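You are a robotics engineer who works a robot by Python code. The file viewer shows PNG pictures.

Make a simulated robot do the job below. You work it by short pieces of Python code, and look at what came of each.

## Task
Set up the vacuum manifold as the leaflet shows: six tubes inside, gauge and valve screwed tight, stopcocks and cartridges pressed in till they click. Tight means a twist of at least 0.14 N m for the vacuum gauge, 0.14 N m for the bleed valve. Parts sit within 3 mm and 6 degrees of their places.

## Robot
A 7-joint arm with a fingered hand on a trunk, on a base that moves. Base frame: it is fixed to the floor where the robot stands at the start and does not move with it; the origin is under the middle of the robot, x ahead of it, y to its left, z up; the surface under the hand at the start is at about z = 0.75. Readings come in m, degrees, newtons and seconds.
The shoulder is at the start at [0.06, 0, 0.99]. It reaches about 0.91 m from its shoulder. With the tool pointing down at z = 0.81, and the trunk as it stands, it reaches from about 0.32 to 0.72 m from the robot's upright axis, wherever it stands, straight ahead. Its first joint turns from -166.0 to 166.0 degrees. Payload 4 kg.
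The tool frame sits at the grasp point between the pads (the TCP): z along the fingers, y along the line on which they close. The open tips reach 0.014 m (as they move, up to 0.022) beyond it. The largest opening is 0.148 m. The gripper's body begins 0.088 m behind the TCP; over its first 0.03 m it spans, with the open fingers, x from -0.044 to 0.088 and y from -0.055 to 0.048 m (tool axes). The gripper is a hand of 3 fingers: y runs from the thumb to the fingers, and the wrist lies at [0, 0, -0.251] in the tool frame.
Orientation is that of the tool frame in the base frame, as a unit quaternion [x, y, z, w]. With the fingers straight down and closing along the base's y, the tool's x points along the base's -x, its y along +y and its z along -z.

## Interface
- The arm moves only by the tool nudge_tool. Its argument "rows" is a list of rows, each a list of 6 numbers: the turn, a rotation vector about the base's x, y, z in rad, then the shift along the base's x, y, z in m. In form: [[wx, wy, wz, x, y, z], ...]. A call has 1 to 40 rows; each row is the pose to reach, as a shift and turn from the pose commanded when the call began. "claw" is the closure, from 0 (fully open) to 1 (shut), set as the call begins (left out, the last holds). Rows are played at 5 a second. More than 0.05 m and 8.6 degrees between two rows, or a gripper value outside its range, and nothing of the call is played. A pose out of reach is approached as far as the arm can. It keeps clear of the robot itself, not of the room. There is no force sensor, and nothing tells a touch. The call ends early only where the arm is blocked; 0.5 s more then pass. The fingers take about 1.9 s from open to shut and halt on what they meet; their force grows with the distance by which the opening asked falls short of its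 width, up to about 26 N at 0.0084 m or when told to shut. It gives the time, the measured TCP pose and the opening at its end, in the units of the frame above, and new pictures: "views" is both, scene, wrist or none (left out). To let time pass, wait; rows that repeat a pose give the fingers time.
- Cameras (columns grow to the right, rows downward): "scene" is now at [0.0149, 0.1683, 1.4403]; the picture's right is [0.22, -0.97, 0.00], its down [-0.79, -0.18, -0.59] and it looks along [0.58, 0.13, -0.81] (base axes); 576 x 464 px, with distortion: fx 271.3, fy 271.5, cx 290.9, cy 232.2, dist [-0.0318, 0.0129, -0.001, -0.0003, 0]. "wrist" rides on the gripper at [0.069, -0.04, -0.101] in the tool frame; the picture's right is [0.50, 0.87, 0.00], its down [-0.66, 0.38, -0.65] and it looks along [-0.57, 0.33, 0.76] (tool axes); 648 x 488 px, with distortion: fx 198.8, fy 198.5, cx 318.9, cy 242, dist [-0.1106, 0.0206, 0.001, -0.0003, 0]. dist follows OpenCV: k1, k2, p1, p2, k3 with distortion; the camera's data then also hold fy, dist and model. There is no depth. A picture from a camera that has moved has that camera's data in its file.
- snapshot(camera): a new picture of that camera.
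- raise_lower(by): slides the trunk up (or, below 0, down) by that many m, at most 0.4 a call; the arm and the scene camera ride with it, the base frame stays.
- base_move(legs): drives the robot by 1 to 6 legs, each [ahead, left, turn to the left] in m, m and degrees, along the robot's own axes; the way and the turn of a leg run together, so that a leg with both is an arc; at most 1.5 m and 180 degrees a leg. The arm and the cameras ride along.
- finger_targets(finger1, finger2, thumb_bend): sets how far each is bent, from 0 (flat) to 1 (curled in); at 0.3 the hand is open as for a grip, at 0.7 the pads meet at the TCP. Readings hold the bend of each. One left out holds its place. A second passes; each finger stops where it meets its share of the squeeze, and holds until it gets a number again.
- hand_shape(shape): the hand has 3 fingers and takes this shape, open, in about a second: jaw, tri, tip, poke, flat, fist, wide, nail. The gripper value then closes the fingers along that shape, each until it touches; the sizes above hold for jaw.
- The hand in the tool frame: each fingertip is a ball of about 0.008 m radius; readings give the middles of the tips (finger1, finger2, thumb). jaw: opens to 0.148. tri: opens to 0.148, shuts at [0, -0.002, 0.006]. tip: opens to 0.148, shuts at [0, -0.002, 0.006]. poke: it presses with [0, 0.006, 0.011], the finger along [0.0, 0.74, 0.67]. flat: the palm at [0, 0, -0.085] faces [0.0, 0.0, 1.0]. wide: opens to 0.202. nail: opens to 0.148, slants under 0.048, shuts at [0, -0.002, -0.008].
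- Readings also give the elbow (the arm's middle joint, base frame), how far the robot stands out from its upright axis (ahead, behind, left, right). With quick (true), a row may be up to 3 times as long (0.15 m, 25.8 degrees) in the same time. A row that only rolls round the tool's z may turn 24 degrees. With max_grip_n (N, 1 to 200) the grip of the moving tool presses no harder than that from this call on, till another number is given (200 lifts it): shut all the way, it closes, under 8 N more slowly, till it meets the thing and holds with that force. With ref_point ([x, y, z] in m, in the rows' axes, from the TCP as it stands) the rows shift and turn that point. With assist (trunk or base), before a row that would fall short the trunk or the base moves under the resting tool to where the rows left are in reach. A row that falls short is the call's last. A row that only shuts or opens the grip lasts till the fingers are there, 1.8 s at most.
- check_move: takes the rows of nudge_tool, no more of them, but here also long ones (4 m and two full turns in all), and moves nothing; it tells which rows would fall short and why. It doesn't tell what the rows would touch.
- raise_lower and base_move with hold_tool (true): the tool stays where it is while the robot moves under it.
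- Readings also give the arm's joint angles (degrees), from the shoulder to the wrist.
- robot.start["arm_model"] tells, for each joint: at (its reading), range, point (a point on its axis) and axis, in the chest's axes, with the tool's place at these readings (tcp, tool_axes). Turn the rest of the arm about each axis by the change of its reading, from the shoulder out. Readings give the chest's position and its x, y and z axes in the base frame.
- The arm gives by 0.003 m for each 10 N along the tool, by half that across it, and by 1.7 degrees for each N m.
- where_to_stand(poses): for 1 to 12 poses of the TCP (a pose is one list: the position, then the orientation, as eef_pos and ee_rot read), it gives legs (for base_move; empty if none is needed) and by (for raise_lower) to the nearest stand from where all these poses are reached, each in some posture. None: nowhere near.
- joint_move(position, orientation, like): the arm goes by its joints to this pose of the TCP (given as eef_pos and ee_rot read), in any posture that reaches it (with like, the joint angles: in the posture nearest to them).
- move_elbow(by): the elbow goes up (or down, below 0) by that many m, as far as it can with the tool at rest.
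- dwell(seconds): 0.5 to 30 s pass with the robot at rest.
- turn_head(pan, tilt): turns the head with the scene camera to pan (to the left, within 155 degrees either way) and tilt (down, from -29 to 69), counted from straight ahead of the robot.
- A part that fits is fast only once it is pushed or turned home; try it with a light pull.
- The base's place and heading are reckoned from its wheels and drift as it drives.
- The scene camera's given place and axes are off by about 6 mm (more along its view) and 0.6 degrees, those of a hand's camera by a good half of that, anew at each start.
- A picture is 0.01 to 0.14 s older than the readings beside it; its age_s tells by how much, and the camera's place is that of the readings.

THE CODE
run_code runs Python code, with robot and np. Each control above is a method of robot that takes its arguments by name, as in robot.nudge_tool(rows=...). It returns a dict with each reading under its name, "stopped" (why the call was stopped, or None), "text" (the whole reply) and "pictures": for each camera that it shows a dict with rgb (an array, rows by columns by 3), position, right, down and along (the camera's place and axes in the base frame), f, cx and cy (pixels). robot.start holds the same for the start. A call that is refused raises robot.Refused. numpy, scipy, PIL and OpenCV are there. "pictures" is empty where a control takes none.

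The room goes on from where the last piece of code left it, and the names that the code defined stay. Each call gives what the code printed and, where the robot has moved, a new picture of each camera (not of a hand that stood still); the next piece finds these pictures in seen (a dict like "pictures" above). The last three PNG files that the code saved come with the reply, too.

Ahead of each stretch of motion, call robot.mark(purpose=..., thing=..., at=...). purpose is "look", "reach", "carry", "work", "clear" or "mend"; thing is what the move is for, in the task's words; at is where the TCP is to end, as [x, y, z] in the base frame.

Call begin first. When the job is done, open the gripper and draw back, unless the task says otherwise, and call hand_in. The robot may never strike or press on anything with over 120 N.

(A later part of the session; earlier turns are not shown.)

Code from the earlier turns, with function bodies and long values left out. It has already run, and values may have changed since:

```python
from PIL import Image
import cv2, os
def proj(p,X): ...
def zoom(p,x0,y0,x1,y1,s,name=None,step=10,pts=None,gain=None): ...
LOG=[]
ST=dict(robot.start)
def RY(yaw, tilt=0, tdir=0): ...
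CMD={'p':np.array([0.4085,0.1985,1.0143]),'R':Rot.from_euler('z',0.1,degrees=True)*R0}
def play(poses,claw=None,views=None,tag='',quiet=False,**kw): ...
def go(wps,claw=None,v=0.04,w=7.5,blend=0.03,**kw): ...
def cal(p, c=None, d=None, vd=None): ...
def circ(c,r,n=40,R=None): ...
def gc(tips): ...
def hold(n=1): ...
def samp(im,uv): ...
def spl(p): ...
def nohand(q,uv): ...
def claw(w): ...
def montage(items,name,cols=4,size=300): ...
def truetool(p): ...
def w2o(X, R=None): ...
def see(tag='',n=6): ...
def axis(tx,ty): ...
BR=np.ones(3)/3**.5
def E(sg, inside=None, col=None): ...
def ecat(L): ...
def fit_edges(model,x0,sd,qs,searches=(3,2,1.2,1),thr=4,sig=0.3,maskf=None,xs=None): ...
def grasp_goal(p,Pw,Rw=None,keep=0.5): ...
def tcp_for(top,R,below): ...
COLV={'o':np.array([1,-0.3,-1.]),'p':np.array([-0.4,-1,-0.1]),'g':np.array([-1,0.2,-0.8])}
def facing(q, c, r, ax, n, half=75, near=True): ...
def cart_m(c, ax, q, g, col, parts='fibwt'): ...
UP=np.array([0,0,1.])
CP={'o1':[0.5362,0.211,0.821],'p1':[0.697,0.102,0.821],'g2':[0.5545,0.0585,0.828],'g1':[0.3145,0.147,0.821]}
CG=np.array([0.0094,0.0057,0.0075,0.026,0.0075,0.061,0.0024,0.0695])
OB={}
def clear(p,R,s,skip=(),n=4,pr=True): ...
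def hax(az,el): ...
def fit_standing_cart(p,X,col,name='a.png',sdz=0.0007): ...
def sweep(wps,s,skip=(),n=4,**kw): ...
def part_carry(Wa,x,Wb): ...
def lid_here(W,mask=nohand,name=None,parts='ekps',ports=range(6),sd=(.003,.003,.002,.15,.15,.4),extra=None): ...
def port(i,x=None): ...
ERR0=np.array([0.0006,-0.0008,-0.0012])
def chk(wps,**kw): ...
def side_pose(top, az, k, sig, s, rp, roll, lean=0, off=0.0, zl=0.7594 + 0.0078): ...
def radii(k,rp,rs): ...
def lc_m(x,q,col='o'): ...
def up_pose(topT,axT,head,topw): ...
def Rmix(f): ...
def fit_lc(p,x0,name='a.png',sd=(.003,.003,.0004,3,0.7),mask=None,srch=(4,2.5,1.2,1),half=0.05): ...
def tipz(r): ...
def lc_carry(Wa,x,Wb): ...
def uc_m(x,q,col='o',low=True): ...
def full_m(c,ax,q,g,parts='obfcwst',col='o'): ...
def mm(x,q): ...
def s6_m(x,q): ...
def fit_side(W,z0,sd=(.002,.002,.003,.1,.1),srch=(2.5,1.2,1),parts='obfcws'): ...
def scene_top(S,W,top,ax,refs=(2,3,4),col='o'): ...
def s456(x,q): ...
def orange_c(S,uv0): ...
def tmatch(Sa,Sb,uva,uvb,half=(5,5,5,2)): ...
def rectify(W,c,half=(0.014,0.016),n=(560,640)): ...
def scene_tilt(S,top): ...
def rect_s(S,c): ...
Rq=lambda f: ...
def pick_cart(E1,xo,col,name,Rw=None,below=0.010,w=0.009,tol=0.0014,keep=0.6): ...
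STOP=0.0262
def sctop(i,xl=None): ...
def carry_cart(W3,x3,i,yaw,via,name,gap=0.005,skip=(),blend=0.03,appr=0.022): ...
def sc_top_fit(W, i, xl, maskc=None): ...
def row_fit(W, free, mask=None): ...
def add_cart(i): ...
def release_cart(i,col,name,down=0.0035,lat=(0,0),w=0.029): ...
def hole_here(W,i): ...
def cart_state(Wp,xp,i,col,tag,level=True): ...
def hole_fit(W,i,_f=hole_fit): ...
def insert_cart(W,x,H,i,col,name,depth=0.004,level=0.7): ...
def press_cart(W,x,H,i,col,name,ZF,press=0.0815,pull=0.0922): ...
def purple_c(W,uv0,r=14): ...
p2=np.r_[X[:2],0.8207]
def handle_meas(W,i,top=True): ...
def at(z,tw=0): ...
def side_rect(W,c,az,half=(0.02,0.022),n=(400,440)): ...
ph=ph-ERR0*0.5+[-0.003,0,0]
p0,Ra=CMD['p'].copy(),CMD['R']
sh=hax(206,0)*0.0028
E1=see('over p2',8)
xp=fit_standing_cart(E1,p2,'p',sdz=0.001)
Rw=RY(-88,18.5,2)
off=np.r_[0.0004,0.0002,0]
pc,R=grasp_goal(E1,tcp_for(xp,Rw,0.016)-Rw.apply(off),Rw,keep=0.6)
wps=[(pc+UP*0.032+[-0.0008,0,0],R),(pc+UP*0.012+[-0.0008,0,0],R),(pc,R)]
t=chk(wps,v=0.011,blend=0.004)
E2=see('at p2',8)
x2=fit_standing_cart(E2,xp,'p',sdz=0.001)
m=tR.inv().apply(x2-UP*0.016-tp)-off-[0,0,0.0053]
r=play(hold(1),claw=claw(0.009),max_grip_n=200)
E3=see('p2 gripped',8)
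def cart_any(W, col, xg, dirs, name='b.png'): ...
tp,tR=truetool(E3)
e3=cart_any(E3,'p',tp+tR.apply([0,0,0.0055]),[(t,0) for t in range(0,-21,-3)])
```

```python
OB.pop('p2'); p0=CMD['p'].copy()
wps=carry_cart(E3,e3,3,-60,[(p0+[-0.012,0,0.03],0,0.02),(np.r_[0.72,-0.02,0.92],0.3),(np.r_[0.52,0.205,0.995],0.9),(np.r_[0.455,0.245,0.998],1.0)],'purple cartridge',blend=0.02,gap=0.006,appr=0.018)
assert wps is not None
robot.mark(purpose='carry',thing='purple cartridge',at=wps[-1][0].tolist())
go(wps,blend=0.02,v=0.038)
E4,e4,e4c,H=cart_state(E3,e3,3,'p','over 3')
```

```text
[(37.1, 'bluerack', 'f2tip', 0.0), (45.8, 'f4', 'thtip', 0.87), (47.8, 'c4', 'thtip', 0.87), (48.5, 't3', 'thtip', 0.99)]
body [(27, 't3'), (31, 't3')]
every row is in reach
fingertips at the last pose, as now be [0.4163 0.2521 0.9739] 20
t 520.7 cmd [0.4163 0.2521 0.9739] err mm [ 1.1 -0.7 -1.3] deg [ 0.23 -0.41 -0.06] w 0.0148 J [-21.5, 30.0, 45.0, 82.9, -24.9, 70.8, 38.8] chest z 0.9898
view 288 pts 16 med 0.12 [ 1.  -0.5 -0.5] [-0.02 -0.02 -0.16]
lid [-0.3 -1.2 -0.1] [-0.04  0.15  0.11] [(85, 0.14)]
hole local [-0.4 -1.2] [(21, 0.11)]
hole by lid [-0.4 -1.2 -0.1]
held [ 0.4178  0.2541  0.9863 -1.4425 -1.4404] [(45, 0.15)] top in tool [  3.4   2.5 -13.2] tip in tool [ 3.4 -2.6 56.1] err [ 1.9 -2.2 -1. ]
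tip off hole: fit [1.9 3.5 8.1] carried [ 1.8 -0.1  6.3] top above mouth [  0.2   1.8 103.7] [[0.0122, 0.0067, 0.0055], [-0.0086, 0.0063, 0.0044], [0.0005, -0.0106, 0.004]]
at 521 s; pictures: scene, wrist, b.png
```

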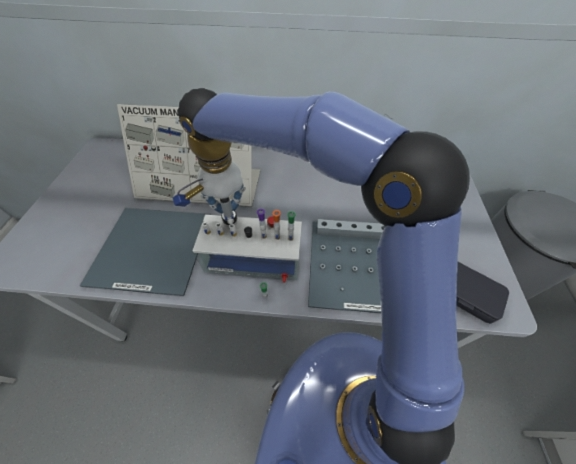

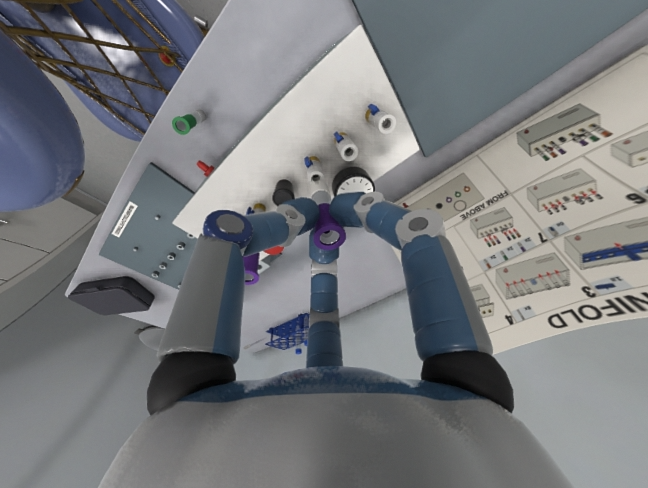

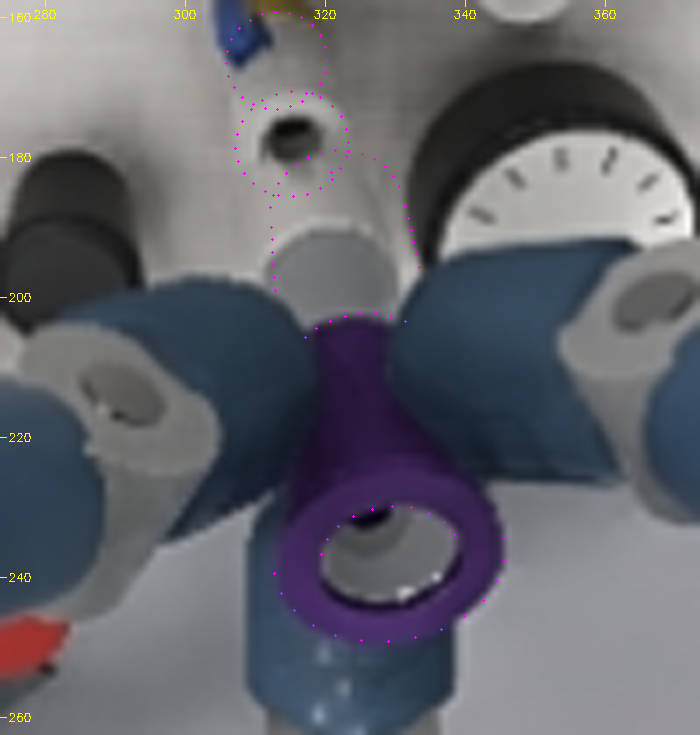

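```python
def fit_held2(p,col,x0,name='b.png',extra=None,Lc=0.0444,pr=True):
    q=cal(p); tp,tR=truetool(p); C=COLV[col]
    def mm(x,q):
        ax=axis(x[3],x[4]); c=x[:3]
        return ecat([E(facing(q,c,CG[0],ax,14,100,False),c,C),E(facing(q,c,CG[1],ax,10,80,True),c,-C),E(facing(q,c-ax*CG[3],CG[2],ax,6,30),c-ax*0.015,C),E(facing(q,c-ax*Lc,0.0075,ax,24,88),c-ax*0.03,-BR)])
    x,sd,st=fit_edges(mm,x0,[.002,.002,.0008,3,3],[q],searches=(2.5,1.5,1.2,1),thr=5); ax=axis(x[3],x[4]); tip=x[:3]-ax*CG[7]
    if pr: print('held2',x.round(4),st,'top in tool',(tR.inv().apply(x[:3]-tp)*1000).round(1),'tip in tool',(tR.inv().apply(tip-tp)*1000).round(1))
    if name:
        pts=np.r_[mm(x,q)[0],facing(q,x[:3]-ax*CG[5],CG[4],ax,14,85)[0],[tip]]; pts=pts if extra is None else np.r_[pts,extra]; uv=proj(q,x[:3]-ax*0.03)[0]; zoom(p,uv[0]-40,uv[1]-50,uv[0]+40,uv[1]+45,9,name,20,pts=proj(q,pts),gain=True)
    return x,tip
for k,col,tT_,pT_ in((259,'o',[1.1,1.0,-7.5],[-0.6,-0.5,62]),(270,'g',[0.3,-2,-5],[0.1,-0.8,64.5]),(278,'p',[1.5,-2.4,-6.6],[1.3,1.1,62.8])):
    W=LOG[k]; tp,tR=truetool(W); a=tR.apply(np.array(tT_)-pT_); print(k,pT_,end=' '); fit_held2(W,col,np.r_[tp+tR.apply(np.array(tT_)/1000),np.degrees(np.arctan(a[:2]/a[2]))],name=None)
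e4,tip=fit_held2(E4,'p',np.r_[e4[:3],e4c[3:]],extra=circ(H,0.007,24)); print(((tip-H)*1000).round(1))
```

```text
259 [-0.6, -0.5, 62] held2 [ 0.4353  0.1408  0.9833 -0.56    2.4089] [(52, 0.12)] top in tool [ 1.1  1.  -7.4] tip in tool [-1.8 -0.  62. ]
270 [0.1, -0.8, 64.5] held2 [ 0.4414  0.104   0.9834  0.1422 -0.8952] [(51, 0.15)] top in tool [ 0.4 -2.  -5.1] tip in tool [-0.8 -0.3 64.4]
278 [1.3, 1.1, 62.8] held2 [ 0.429   0.1734  0.9849 -1.0602  1.5276] [(45, 0.12)] top in tool [ 1.4 -2.4 -6.3] tip in tool [ 0.1  1.3 63.1]
held2 [ 0.4177  0.2542  0.9863 -1.6783  1.7096] [(45, 0.13)] top in tool [  3.5   2.5 -13.3] tip in tool [ 0.1 -4.2 55.8]
[ 2.1 -0.2  8.1]
at 521 s; pictures: b.png
```

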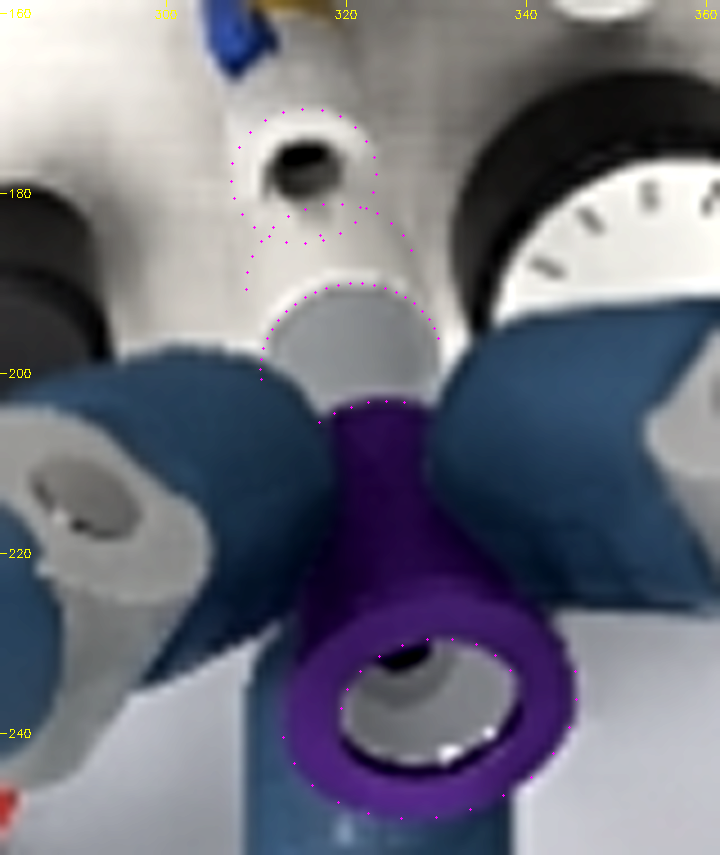

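```python
def cart_state(Wp,xp,i,col,tag,level=True):
    W=see(tag,10); x0=part_carry(Wp,xp,W)
    if level: H=hole_here(W,i)
    else:
        xl=lid_here(W,nohand,None,sd=(.003,.003,.003,.6,.6,.4)); H=sctop(i,xl); print('hole by lid',((H-sctop(i))*1000).round(1))
    c,sd,st0=fit_edges(lambda x,q:cart_m(x,axis(x0[3],x0[4]),q,CG,col,'fi'),x0[:3],[.002,.002,.0008],[cal(W)],searches=(4,2.5,1.2,1),thr=5)
    x,tip=fit_held2(W,col,np.r_[c,x0[3:]],extra=np.r_[circ(H,0.007,24),circ(H-UP*STOP,0.007,24)],Lc=0.0431); t0=x0[:3]-axis(x0[3],x0[4])*CG[7]
    print('tip off hole: fit',((tip-H)*1000).round(1),'carried',((t0-H)*1000).round(1),'top above mouth',((x[:3]-H+UP*STOP)*1000).round(1),ST['fingertips']); return W,x,x0,H
e4,tip=fit_held2(E4,'p',e4,Lc=0.0431,name=None); print(((tip-H)*1000).round(1))
ZF=E4['cmd'][0][2]-(e4[2]-port(3)[2])
E5,e5,H5=insert_cart(E4,e4,H,3,'p','purple cartridge',depth=0.003,level=0.9)
Image.fromarray(np.hstack([zoom(W_,298,155,346,255,8,None,20) for W_ in(E4,E5)])).save('a.png')
```

```text
held2 [ 0.4177  0.2542  0.9864 -0.8058  1.4149] [(45, 0.11)] top in tool [  3.5   2.5 -13.4] tip in tool [ 0.9 -5.  55.7]
[1.  0.2 8.2]
[-0.14968642 -1.60928693 -6.22389199]
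t 521.8 cmd [0.4162 0.2505 0.9626] err mm [-0.7 -0.7  1. ] deg [ 0.23 -0.29  0.17] w 0.0154 J [-20.2, 30.0, 45.2, 85.0, -23.9, 68.0, 38.4] chest z 0.9899
view 289 pts 15 med 0.12 [ 0.4 -1.1 -0.3] [-0.01 -0.04 -0.18]
lid [-0.1 -1.6  0.4] [0.   0.18 0.09] [(71, 0.13)]
hole local [ 0.4 -1.2] [(14, 0.11)]
hole by lid [-0.1 -1.6  0.4]
held2 [ 0.4176  0.2535  0.9775 -0.3205  0.9955] [(44, 0.12)] top in tool [  3.6   3.  -13.8] tip in tool [-0.1 -4.7 55.2]
tip off hole: fit [-0.1  0.1 -1. ] carried [-0.8  0.9 -1.5] top above mouth [-0.5  1.3 94.7] [[0.0113, 0.006, 0.004], [-0.0086, 0.0063, 0.0044], [0.0005, -0.0106, 0.004]]
at 522 s; pictures: scene, wrist, b.png, a.png
```

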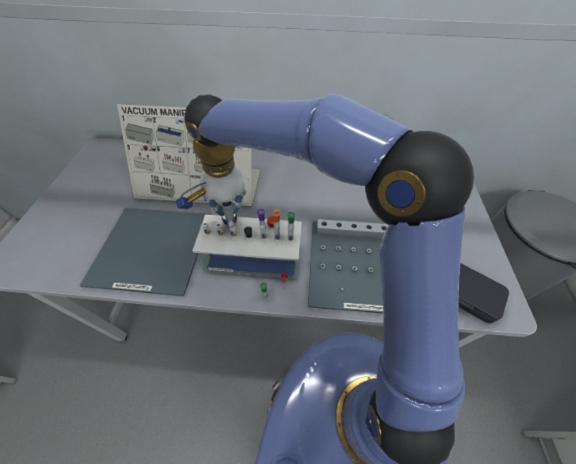

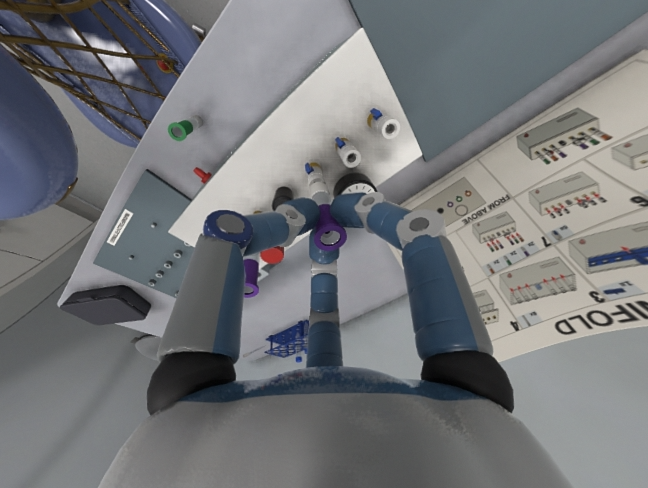

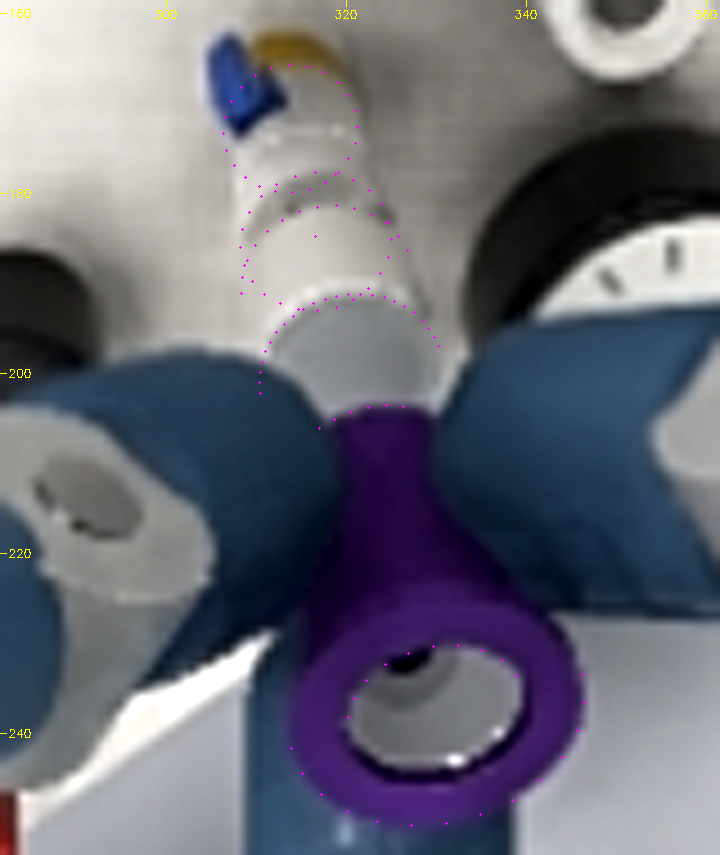

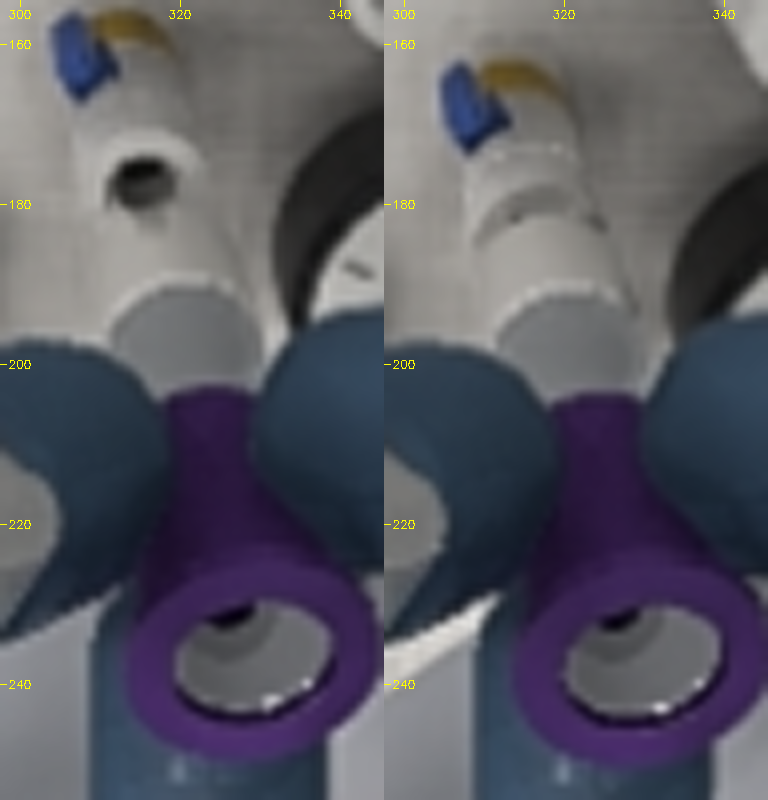

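```python
E8,e8,H8=press_cart(E5,e5,H5,3,'p','purple cartridge',ZF,press=0.0815,pull=0.0932)
```

```text
press by 11.0
t 522.9 cmd [0.4164 0.2497 0.9516] err mm [-0.1 -1.   5.3] deg [ 0.39 -0.25  0.12] w 0.0153 J [-19.9, 30.1, 45.0, 86.1, -24.0, 66.6, 38.4] chest z 0.9899
[[0.0124, 0.0072, 0.0035], [-0.0086, 0.0063, 0.0044], [0.0005, -0.0106, 0.004]]
t 523.8 cmd [0.4164 0.2497 0.9633] err mm [ 1.2 -2.  -2.3] deg [ 0.24 -0.29  0.02] w 0.0157 J [-20.1, 29.9, 45.0, 85.2, -23.7, 67.8, 38.1] chest z 0.9897
view 291 pts 14 med 0.12 [ 0.1 -0.6  0.2] [ 0.04 -0.02 -0.11]
lid [ 0.3 -1.2  3.4] [ 1.    0.5  -0.15] [(76, 0.15)]
hole by lid [ 0.5 -1.4  4.1]
held2 [ 0.4185  0.2515  0.9749 -0.204  -0.5751] [(44, 0.1)] top in tool [  2.8   2.8 -13.1] tip in tool [ 0.9 -4.  56. ]
tip off hole: fit [ 0.3 -0.  -7.5] carried [ 0.  -1.4 -6.8] top above mouth [ 0.  -0.7 88.2] [[0.0124, 0.0072, 0.0035], [-0.0086, 0.0063, 0.0044], [0.0005, -0.0106, 0.004]]
at 524 s; pictures: scene, wrist, b.png, a.png
```

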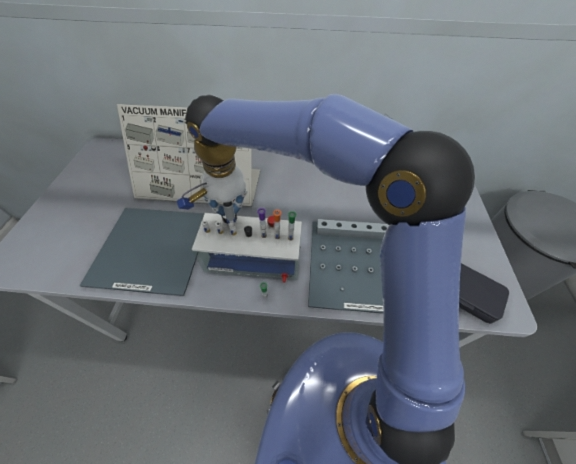

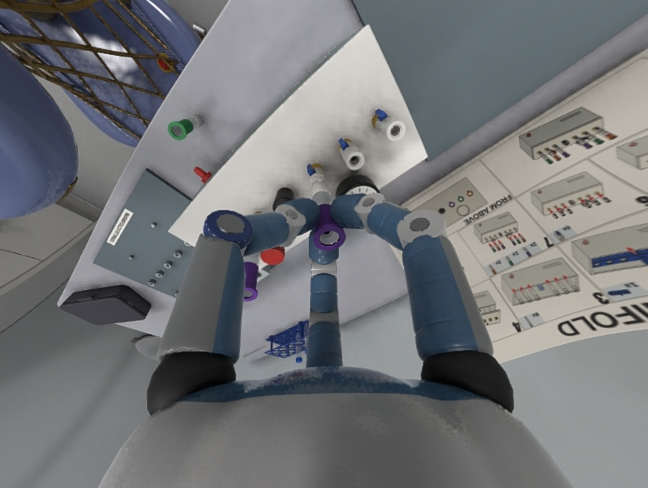

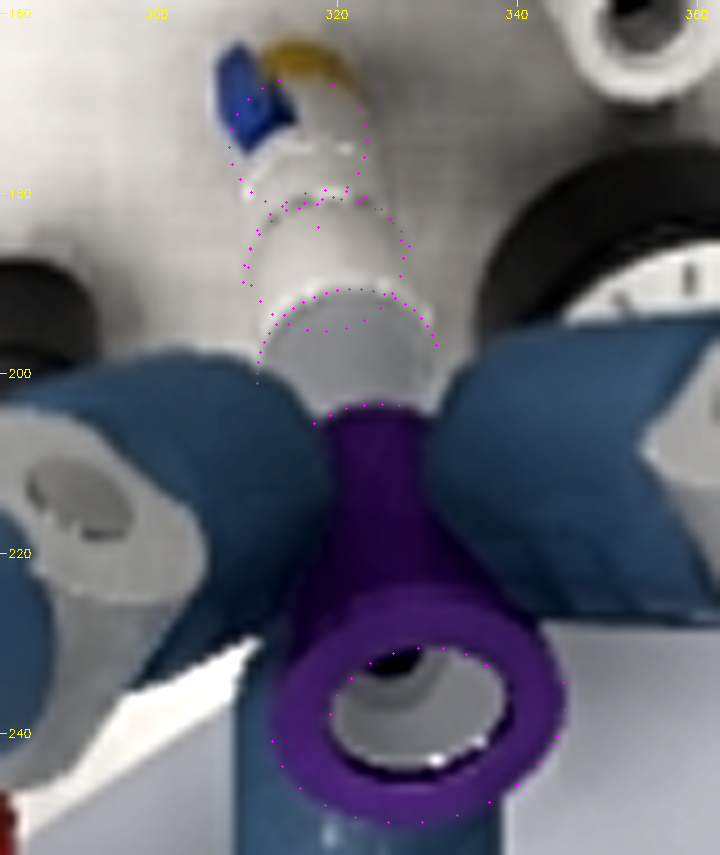

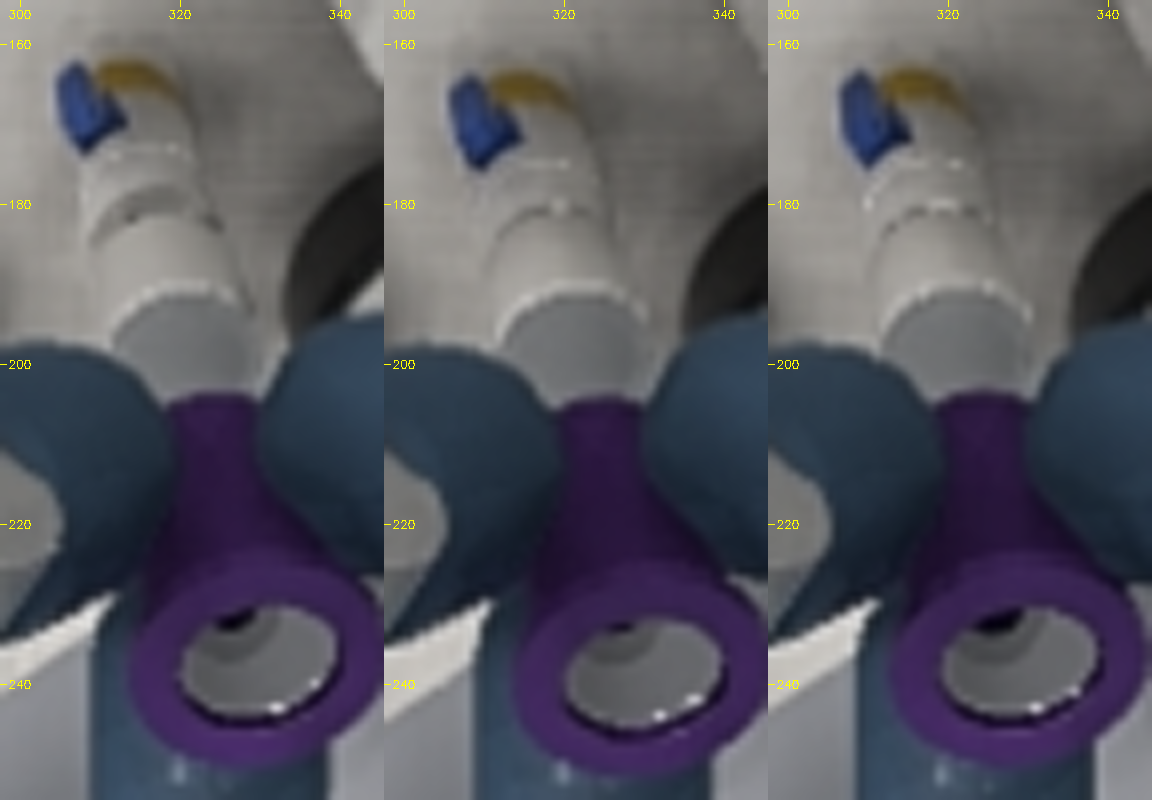

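```python
ok,E10,x=release_cart(3,'p','purple cartridge',down=0.0052,lat=(0.0004,0.0018))
g1=CP['g1'][:3].copy(); g1[2]=0.8207
Rw=RY(-82); P=tcp_for(g1,Rw,0.0125); print(clear(P,Rw,0.0225,skip=('g1',),pr=False)[:3]); ph,Rh=w2o(P+UP*0.038,Rw); ph=ph-ERR0*0.5; p0,Ra=CMD['p'].copy(),CMD['R']
tp,tR=truetool(E10); ctr=tp+tR.apply([0,0,0.0055]); sh=np.r_[(x-ctr)[:2],0]; print(sh*1000)
wps=[(p0+sh+UP*0.008,Ra,0.01),(p0+sh+UP*0.048,Ra,0.02),(np.r_[0.36,0.215,0.995],RY(-70)),(ph+[-0.004,0.004,0.08],Rh),(ph,Rh,0.02)]
sweep(wps,0.0215,n=6,blend=0.01); t=chk(wps,blend=0.01); print(t[:30]); assert t.startswith('every') and ok
robot.mark(purpose='reach',thing='green cartridge',at=ph.tolist())
go(wps,blend=0.01)
E1=see('over g1',10); xg=fit_standing_cart(E1,g1,'g'); Image.fromarray(cv2.resize(E1['rgb'],None,fx=2.2,fy=2.2,interpolation=cv2.INTER_CUBIC)).save('w.png')
```

```text
let go [[0.0188, 0.0103, 0.0058], [-0.0194, 0.0108, 0.0062], [0.0005, -0.0219, 0.0066]] 0.0219
view 292 pts 15 med 0.09 [ 0.7 -0.3 -0.1] [ 0.08 -0.07 -0.08]
lid [ 0.3 -0.4 -0.8] [ 0.37  0.   -0.22] [(73, 0.2)]
cart [0.4183 0.2539 0.972 ] [(67, 0.13)] in tool [  3.4   3.1 -13.7] err [ 1.2 -1.8 -0.2]
True top above mouth [-0.2  0.7 89.8]
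[(17.8, 'lid', 'f1mid'), (18.1, 'chamber', 'f1mid'), (48.2, 'table', 'f1tip')]
[-0.48435196  2.89781253  0.        ]
[(2.9, 'f3', 'f2tip', 0.0), (3.7, 'c3', 'f2tip', 0.0), (19.3, 'g1', 'f2tip', 0.97), (22.6, 'lid', 'f1mid', 0.97), (25.9, 'chamber', 'f1mid', 0.97), (36.4, 'f4', 'f2tip', 0.46)]
every row is in reach
fingerti
t 529.2 cmd [0.3165 0.146  0.8521] err mm [-0.6 -2.9 -0.5] deg [-0.06 -0.25  0.3 ] w 0.0288 J [-15.8, 18.0, 42.4, 121.4, -17.0, 46.2, 60.5] chest z 0.9881
view 293 pts 3 med 0.13 [-0.8 -0.8 -0.7] [ 0.01  0.02 -0.03]
cart [0.3177 0.1457 0.8207] [(69, 0.12)] in tool [ 1.3  0.6 31.3] err [-0.1 -2.1 -0.1]
at 529 s; pictures: scene, wrist, c.png, a.png, w.png
```

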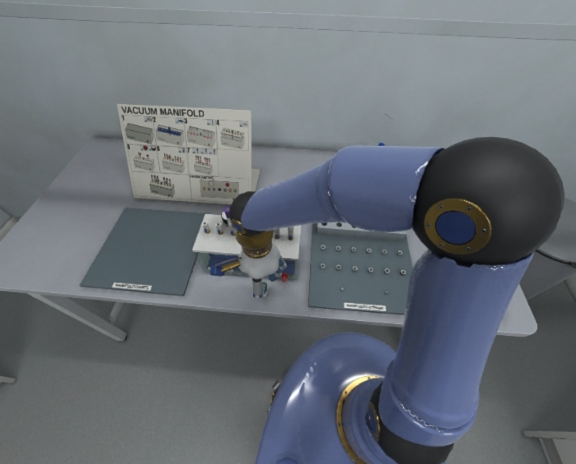

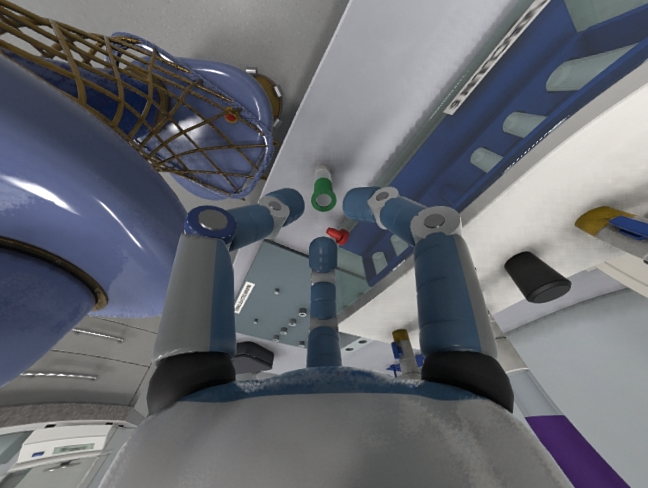

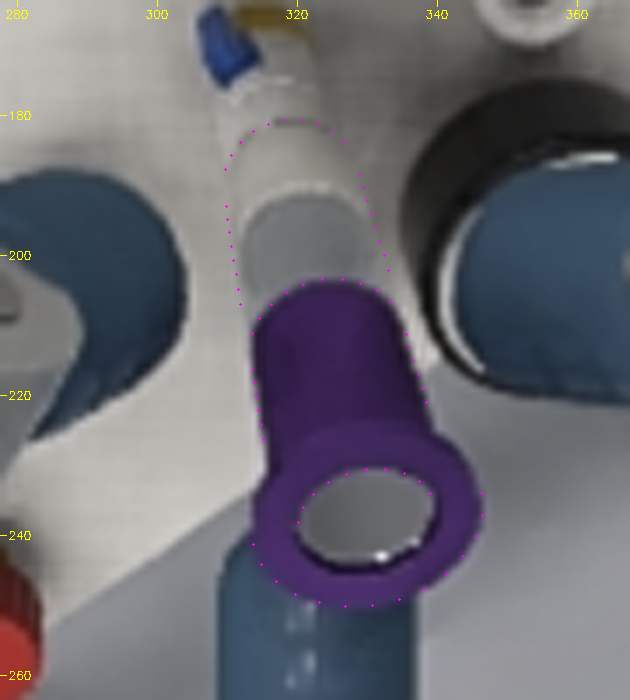

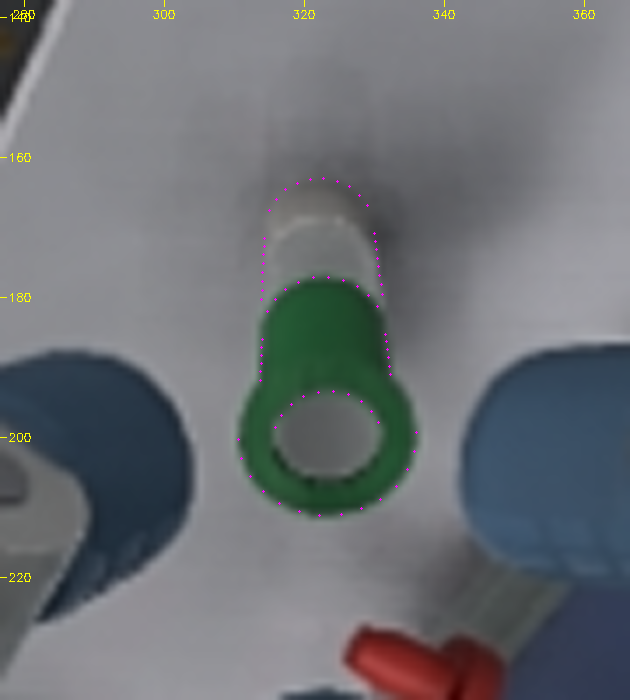

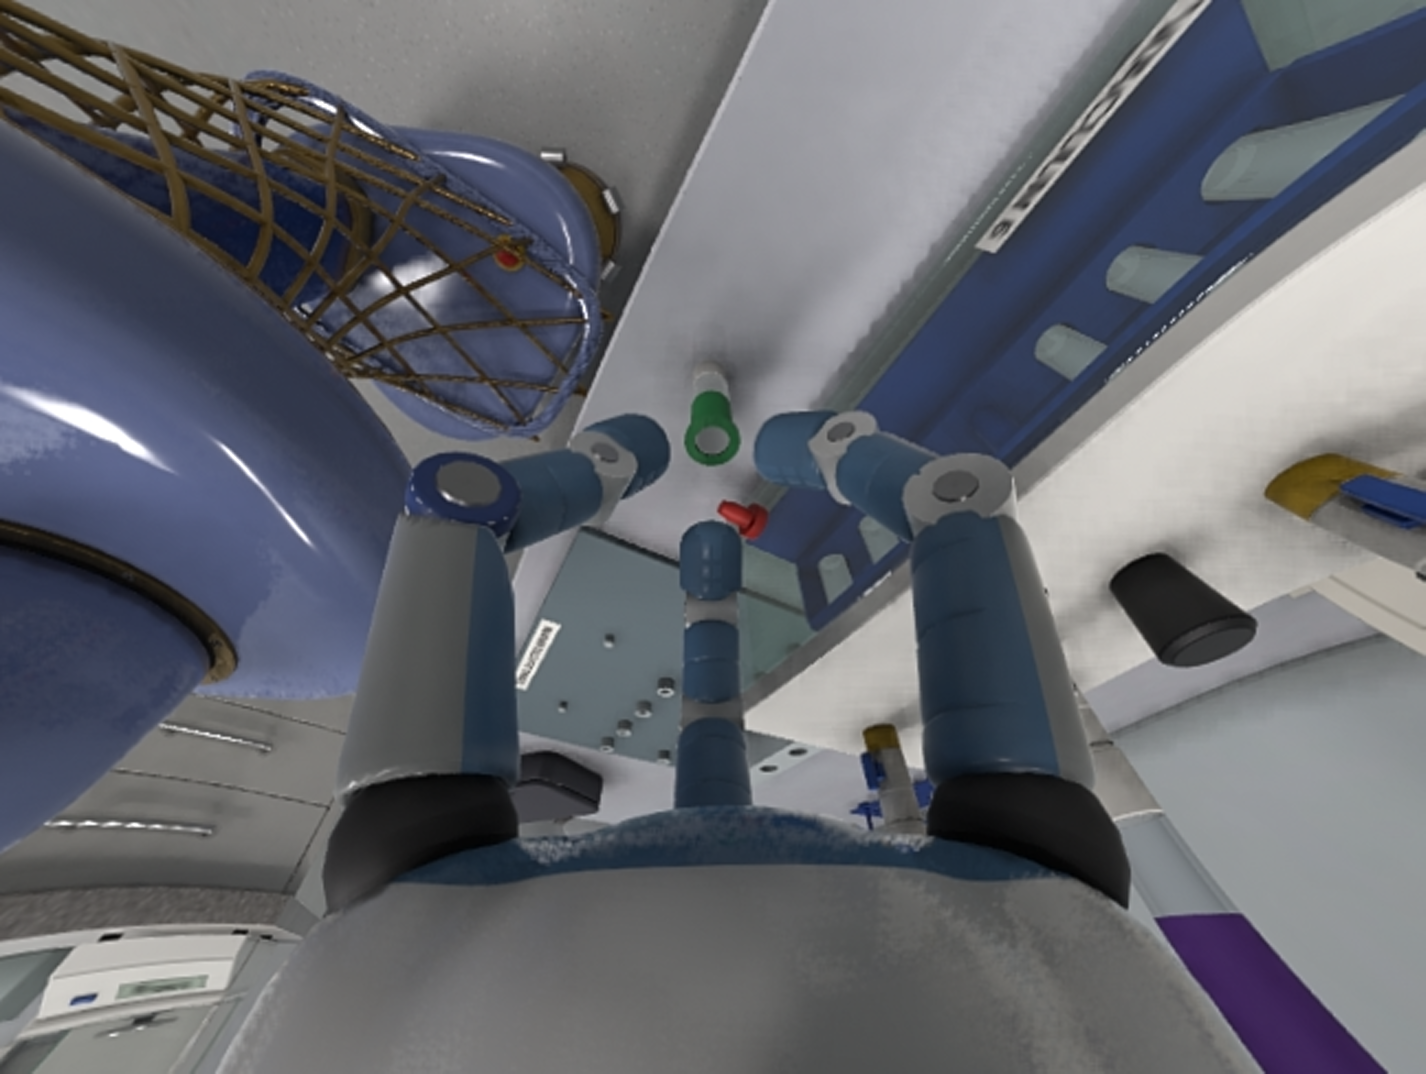

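```python
E3,e3=pick_cart(E1,xg,'g','green cartridge',Rw=RY(-82),below=0.0125,keep=0.7)
assert E3 is not None
OB.pop('g1'); p0=CMD['p'].copy()
wps=carry_cart(E3,e3,2,-51.6,[(p0+[-0.001,0.001,0.05],0,0.025),(np.r_[0.322,0.22,0.955],0.5),(np.r_[0.36,0.285,0.998],1.0)],'green cartridge',blend=0.02)
```

```text
t 530.2 cmd [0.3169 0.1464 0.8136] err mm [ 1.9 -0.6 -0.7] deg [ 0.01 -0.49  0.34] w 0.0288 J [-19.6, 23.2, 38.6, 123.1, -22.4, 40.5, 65.1] chest z 0.9881
view 294 pts 2 med 0.21 [ 0.   0.1 -0.3] [ 0.01  0.02 -0.03]
cart [0.3176 0.1456 0.8205] [(71, 0.24)] in tool [ 0.3 -1.  -7.7] err [ 1.  -1.2 -0.8]
miss [-0.1 -1.2 -0.5]
t 531.5 cmd [0.3169 0.1464 0.8136] err mm [ 1.8 -0.6 -0.5] deg [ 0.09 -0.57  0.5 ] w 0.0129 J [-19.6, 23.1, 38.6, 123.1, -22.4, 40.4, 65.1] chest z 0.9881
[[0.01, 0.0053, 0.0047], [-0.0124, 0.0057, 0.0049], [0.0002, -0.0125, 0.0057]] (array([-1.29958275e-03, -7.66342142e-05]), np.float64(0.012513543298510354)) 0.0129
view 295 pts 1 med 0.99 [ 0.1 -0.5  0.7] [-0.02 -0.01 -0.02]
held [ 0.318   0.1459  0.8201 -3.9789  4.3812] [(38, 0.31)] top in tool [ 0.  -1.  -7.3] tip in tool [-5.9  2.7 61.8] err [ 1.4 -0.7 -0.8]
tip vs where it stood [ 5.3 -5.  -0.1]
[(13.3, 'f3', 'f2tip', 0.98), (15.3, 'c3', 'f2tip', 0.98), (21.4, 'lid', 'f1mid', 0.0), (25.3, 'chamber', 'f1mid', 0.0)]
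body [(21, 'f3'), (25, 'f3')]
every row is in reach
fingertips at the last pose, as now be [0.4123 0.2893 0.9772] 12
at 532 s; pictures: scene, wrist, a.png, b.png
```

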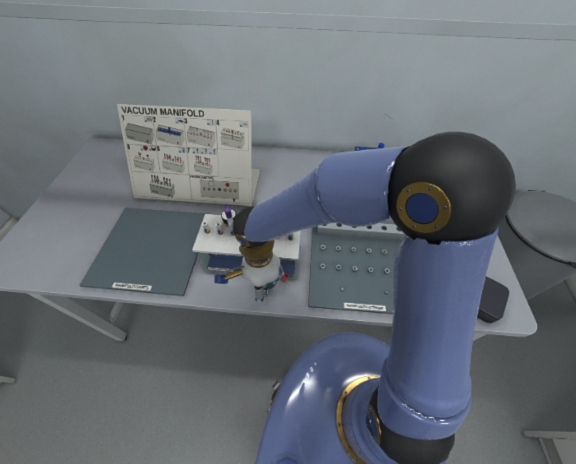

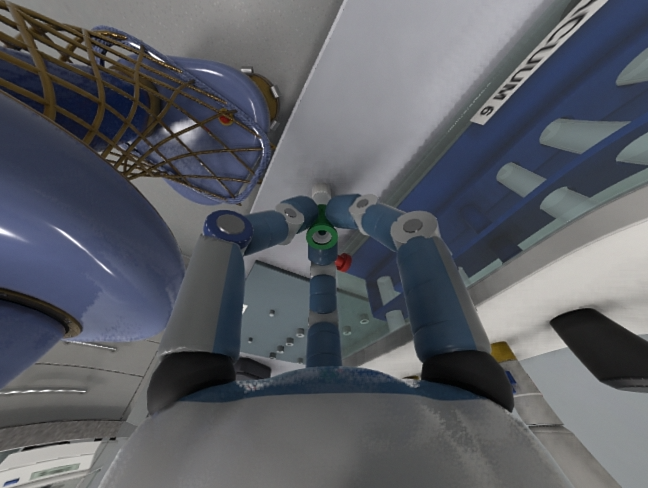

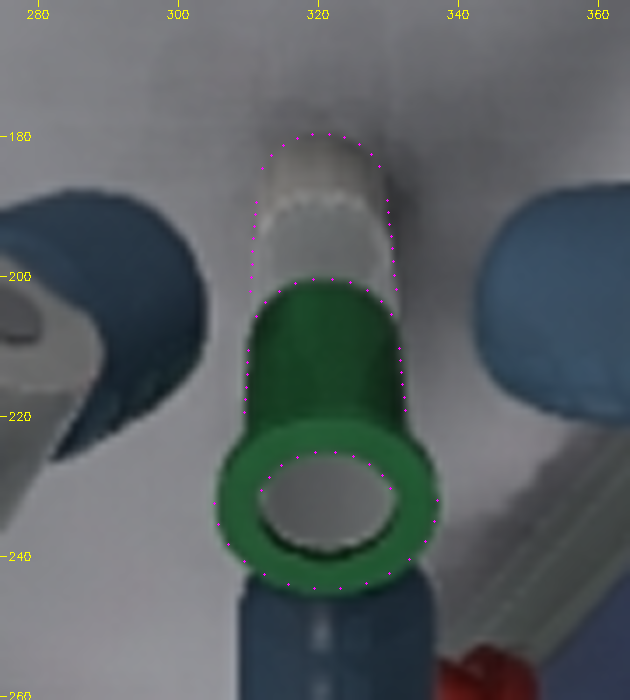

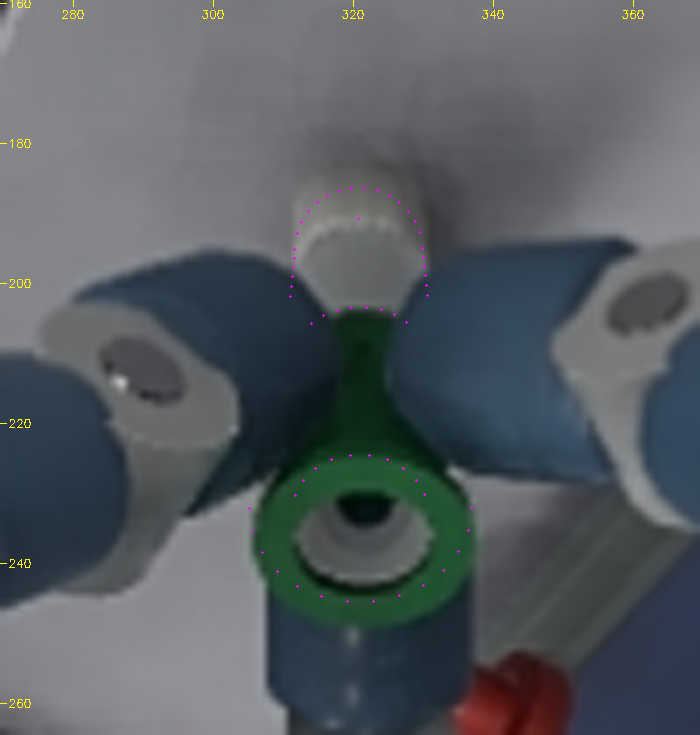

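```python
def coarse_flange(W,c0,ax,col,rng=0.005):
    q=cal(W); best=None; tp,tR=truetool(W); sp=spl(W); C=COLV[col]/np.linalg.norm(COLV[col])
    for a in np.arange(-rng,rng+1e-9,0.0005):
        for b in np.arange(-rng,rng+1e-9,0.0005):
            c=c0+tR.apply([a,b,0]); f=lambda r:(samp(sp,proj(q,circ(c,r,24)))@C)
            s=np.sqrt(np.clip(f(0.0076)-f(0.0045),0,None)).mean()+np.sqrt(np.clip(f(0.0076)-f(0.0110),0,None)).mean()
            if best is None or s>best[0]: best=(s,c)
    return best[1]
tp,tR=truetool(E3); c0=coarse_flange(E3,tp+tR.apply([0,0,-0.009]),UP,'g')
e3,tip=fit_held2(E3,'g',np.r_[c0,0,0],Lc=0.0431); print(((tip-xg+UP*CG[7])*1000).round(1))
wps=carry_cart(E3,e3,2,-51.6,[(p0+[-0.001,0.001,0.05],0,0.025),(np.r_[0.322,0.22,0.955],0.5),(np.r_[0.36,0.285,0.998],1.0)],'green cartridge',blend=0.02)
```

```text
held2 [ 0.3191  0.1449  0.8216 -0.5066  0.1483] [(40, 0.23)] top in tool [-1.1 -0.1 -8.9] tip in tool [-1.4  0.2 60.6]
[ 2.  -1.   0.9]
[(13.2, 'f3', 'f2tip', 0.98), (15.2, 'c3', 'f2tip', 0.98), (21.4, 'lid', 'f1mid', 0.0), (25.2, 'chamber', 'f1mid', 0.0)]
body [(21, 'f3'), (25, 'f3')]
every row is in reach
fingertips at the last pose, as now be [0.4115 0.2894 0.9757] 12
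at 532 s; pictures: scene, wrist, b.png
```

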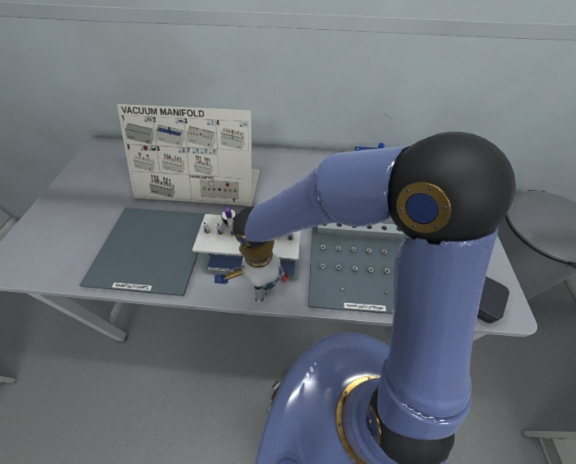

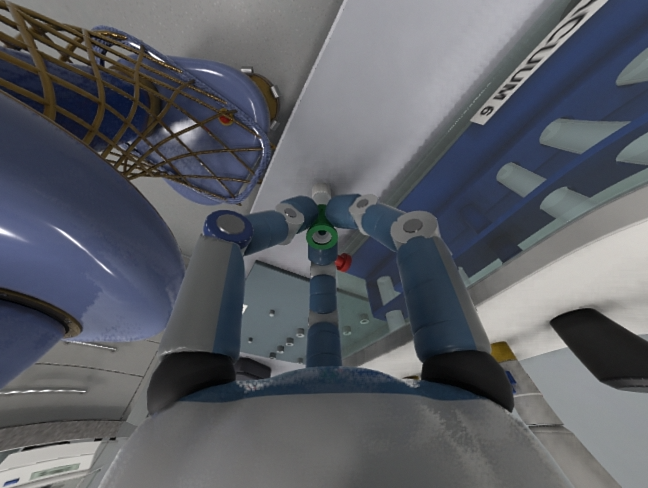

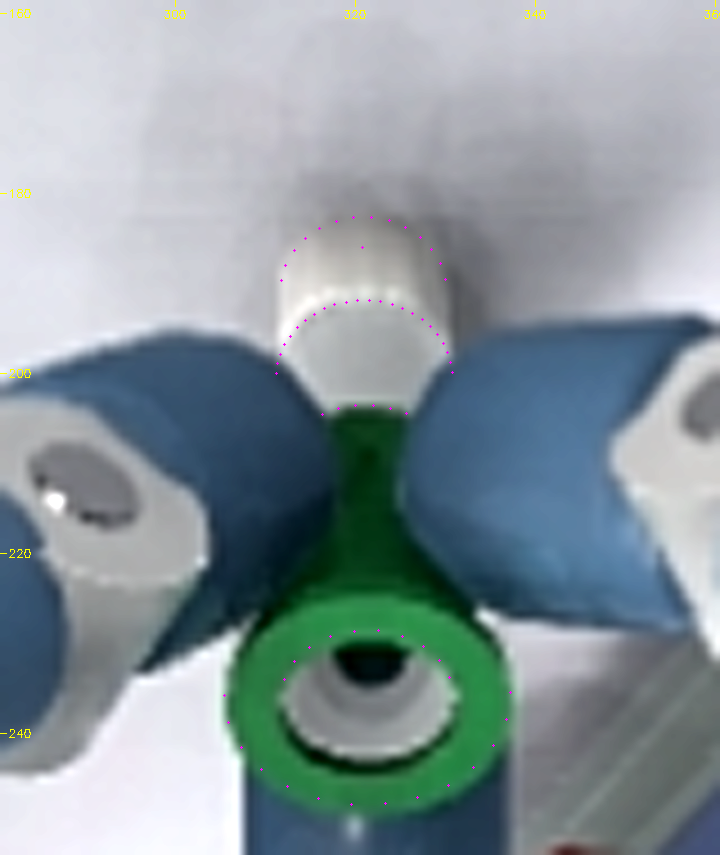

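```python
c0=e3[:3]+tR.apply([-0.0005,0.0003,-0.0008]); e3,tip=fit_held2(E3,'g',np.r_[c0,0,0],Lc=0.0431,name='c.png')
wps=carry_cart(E3,e3,2,-51.6,[(p0+[-0.001,0.001,0.05],0,0.025),(np.r_[0.322,0.22,0.955],0.5),(np.r_[0.36,0.285,0.998],1.0)],'green cartridge',blend=0.02)
robot.mark(purpose='carry',thing='green cartridge',at=wps[-1][0].tolist())
go(wps,blend=0.02,v=0.035)
E4,e4,e4c,H=cart_state(E3,e3,2,'g','over 2')
```

```text
held2 [0.319  0.1451 0.8217 0.7327 1.8814] [(41, 0.17)] top in tool [-0.9 -0.1 -9. ] tip in tool [-3.1 -1.6 60.5]
[(13.4, 'f3', 'f2tip', 0.98), (15.5, 'c3', 'f2tip', 0.98), (21.4, 'lid', 'f1mid', 0.0), (25.3, 'chamber', 'f1mid', 0.0)]
body [(21, 'f3'), (25, 'f3')]
every row is in reach
fingertips at the last pose, as now be [0.4116 0.2896 0.9757] 12
t 534.6 cmd [0.4116 0.2896 0.9757] err mm [ 1.5 -1.2 -1.6] deg [ 0.13 -0.15 -0.02] w 0.013 J [-28.1, 39.3, 45.4, 68.2, -26.1, 80.9, 32.0] chest z 0.9896
view 296 pts 13 med 0.12 [ 0.7 -1.2 -0. ] [ 0.01 -0.03 -0.09]
lid [ 0.2 -0.7  0.1] [-0.03  0.01 -0.26] [(61, 0.14)]
hole local [ 0.5 -0.7] [(23, 0.24)]
hole by lid [ 0.5 -0.7  0. ]
held2 [ 0.414   0.2891  0.9811 -0.7718 -1.022 ] [(34, 0.19)] top in tool [-0.7  0.1 -6.7] tip in tool [-2.5  0.3 62.7]
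tip off hole: fit [1.6 2.5 2.8] carried [0.4 0.8 5. ] top above mouth [ 0.6  1.3 98.5] [[0.0083, 0.005, 0.0045], [-0.0124, 0.0057, 0.0049], [0.0002, -0.0125, 0.0057]]
at 535 s; pictures: scene, wrist, c.png, b.png
```

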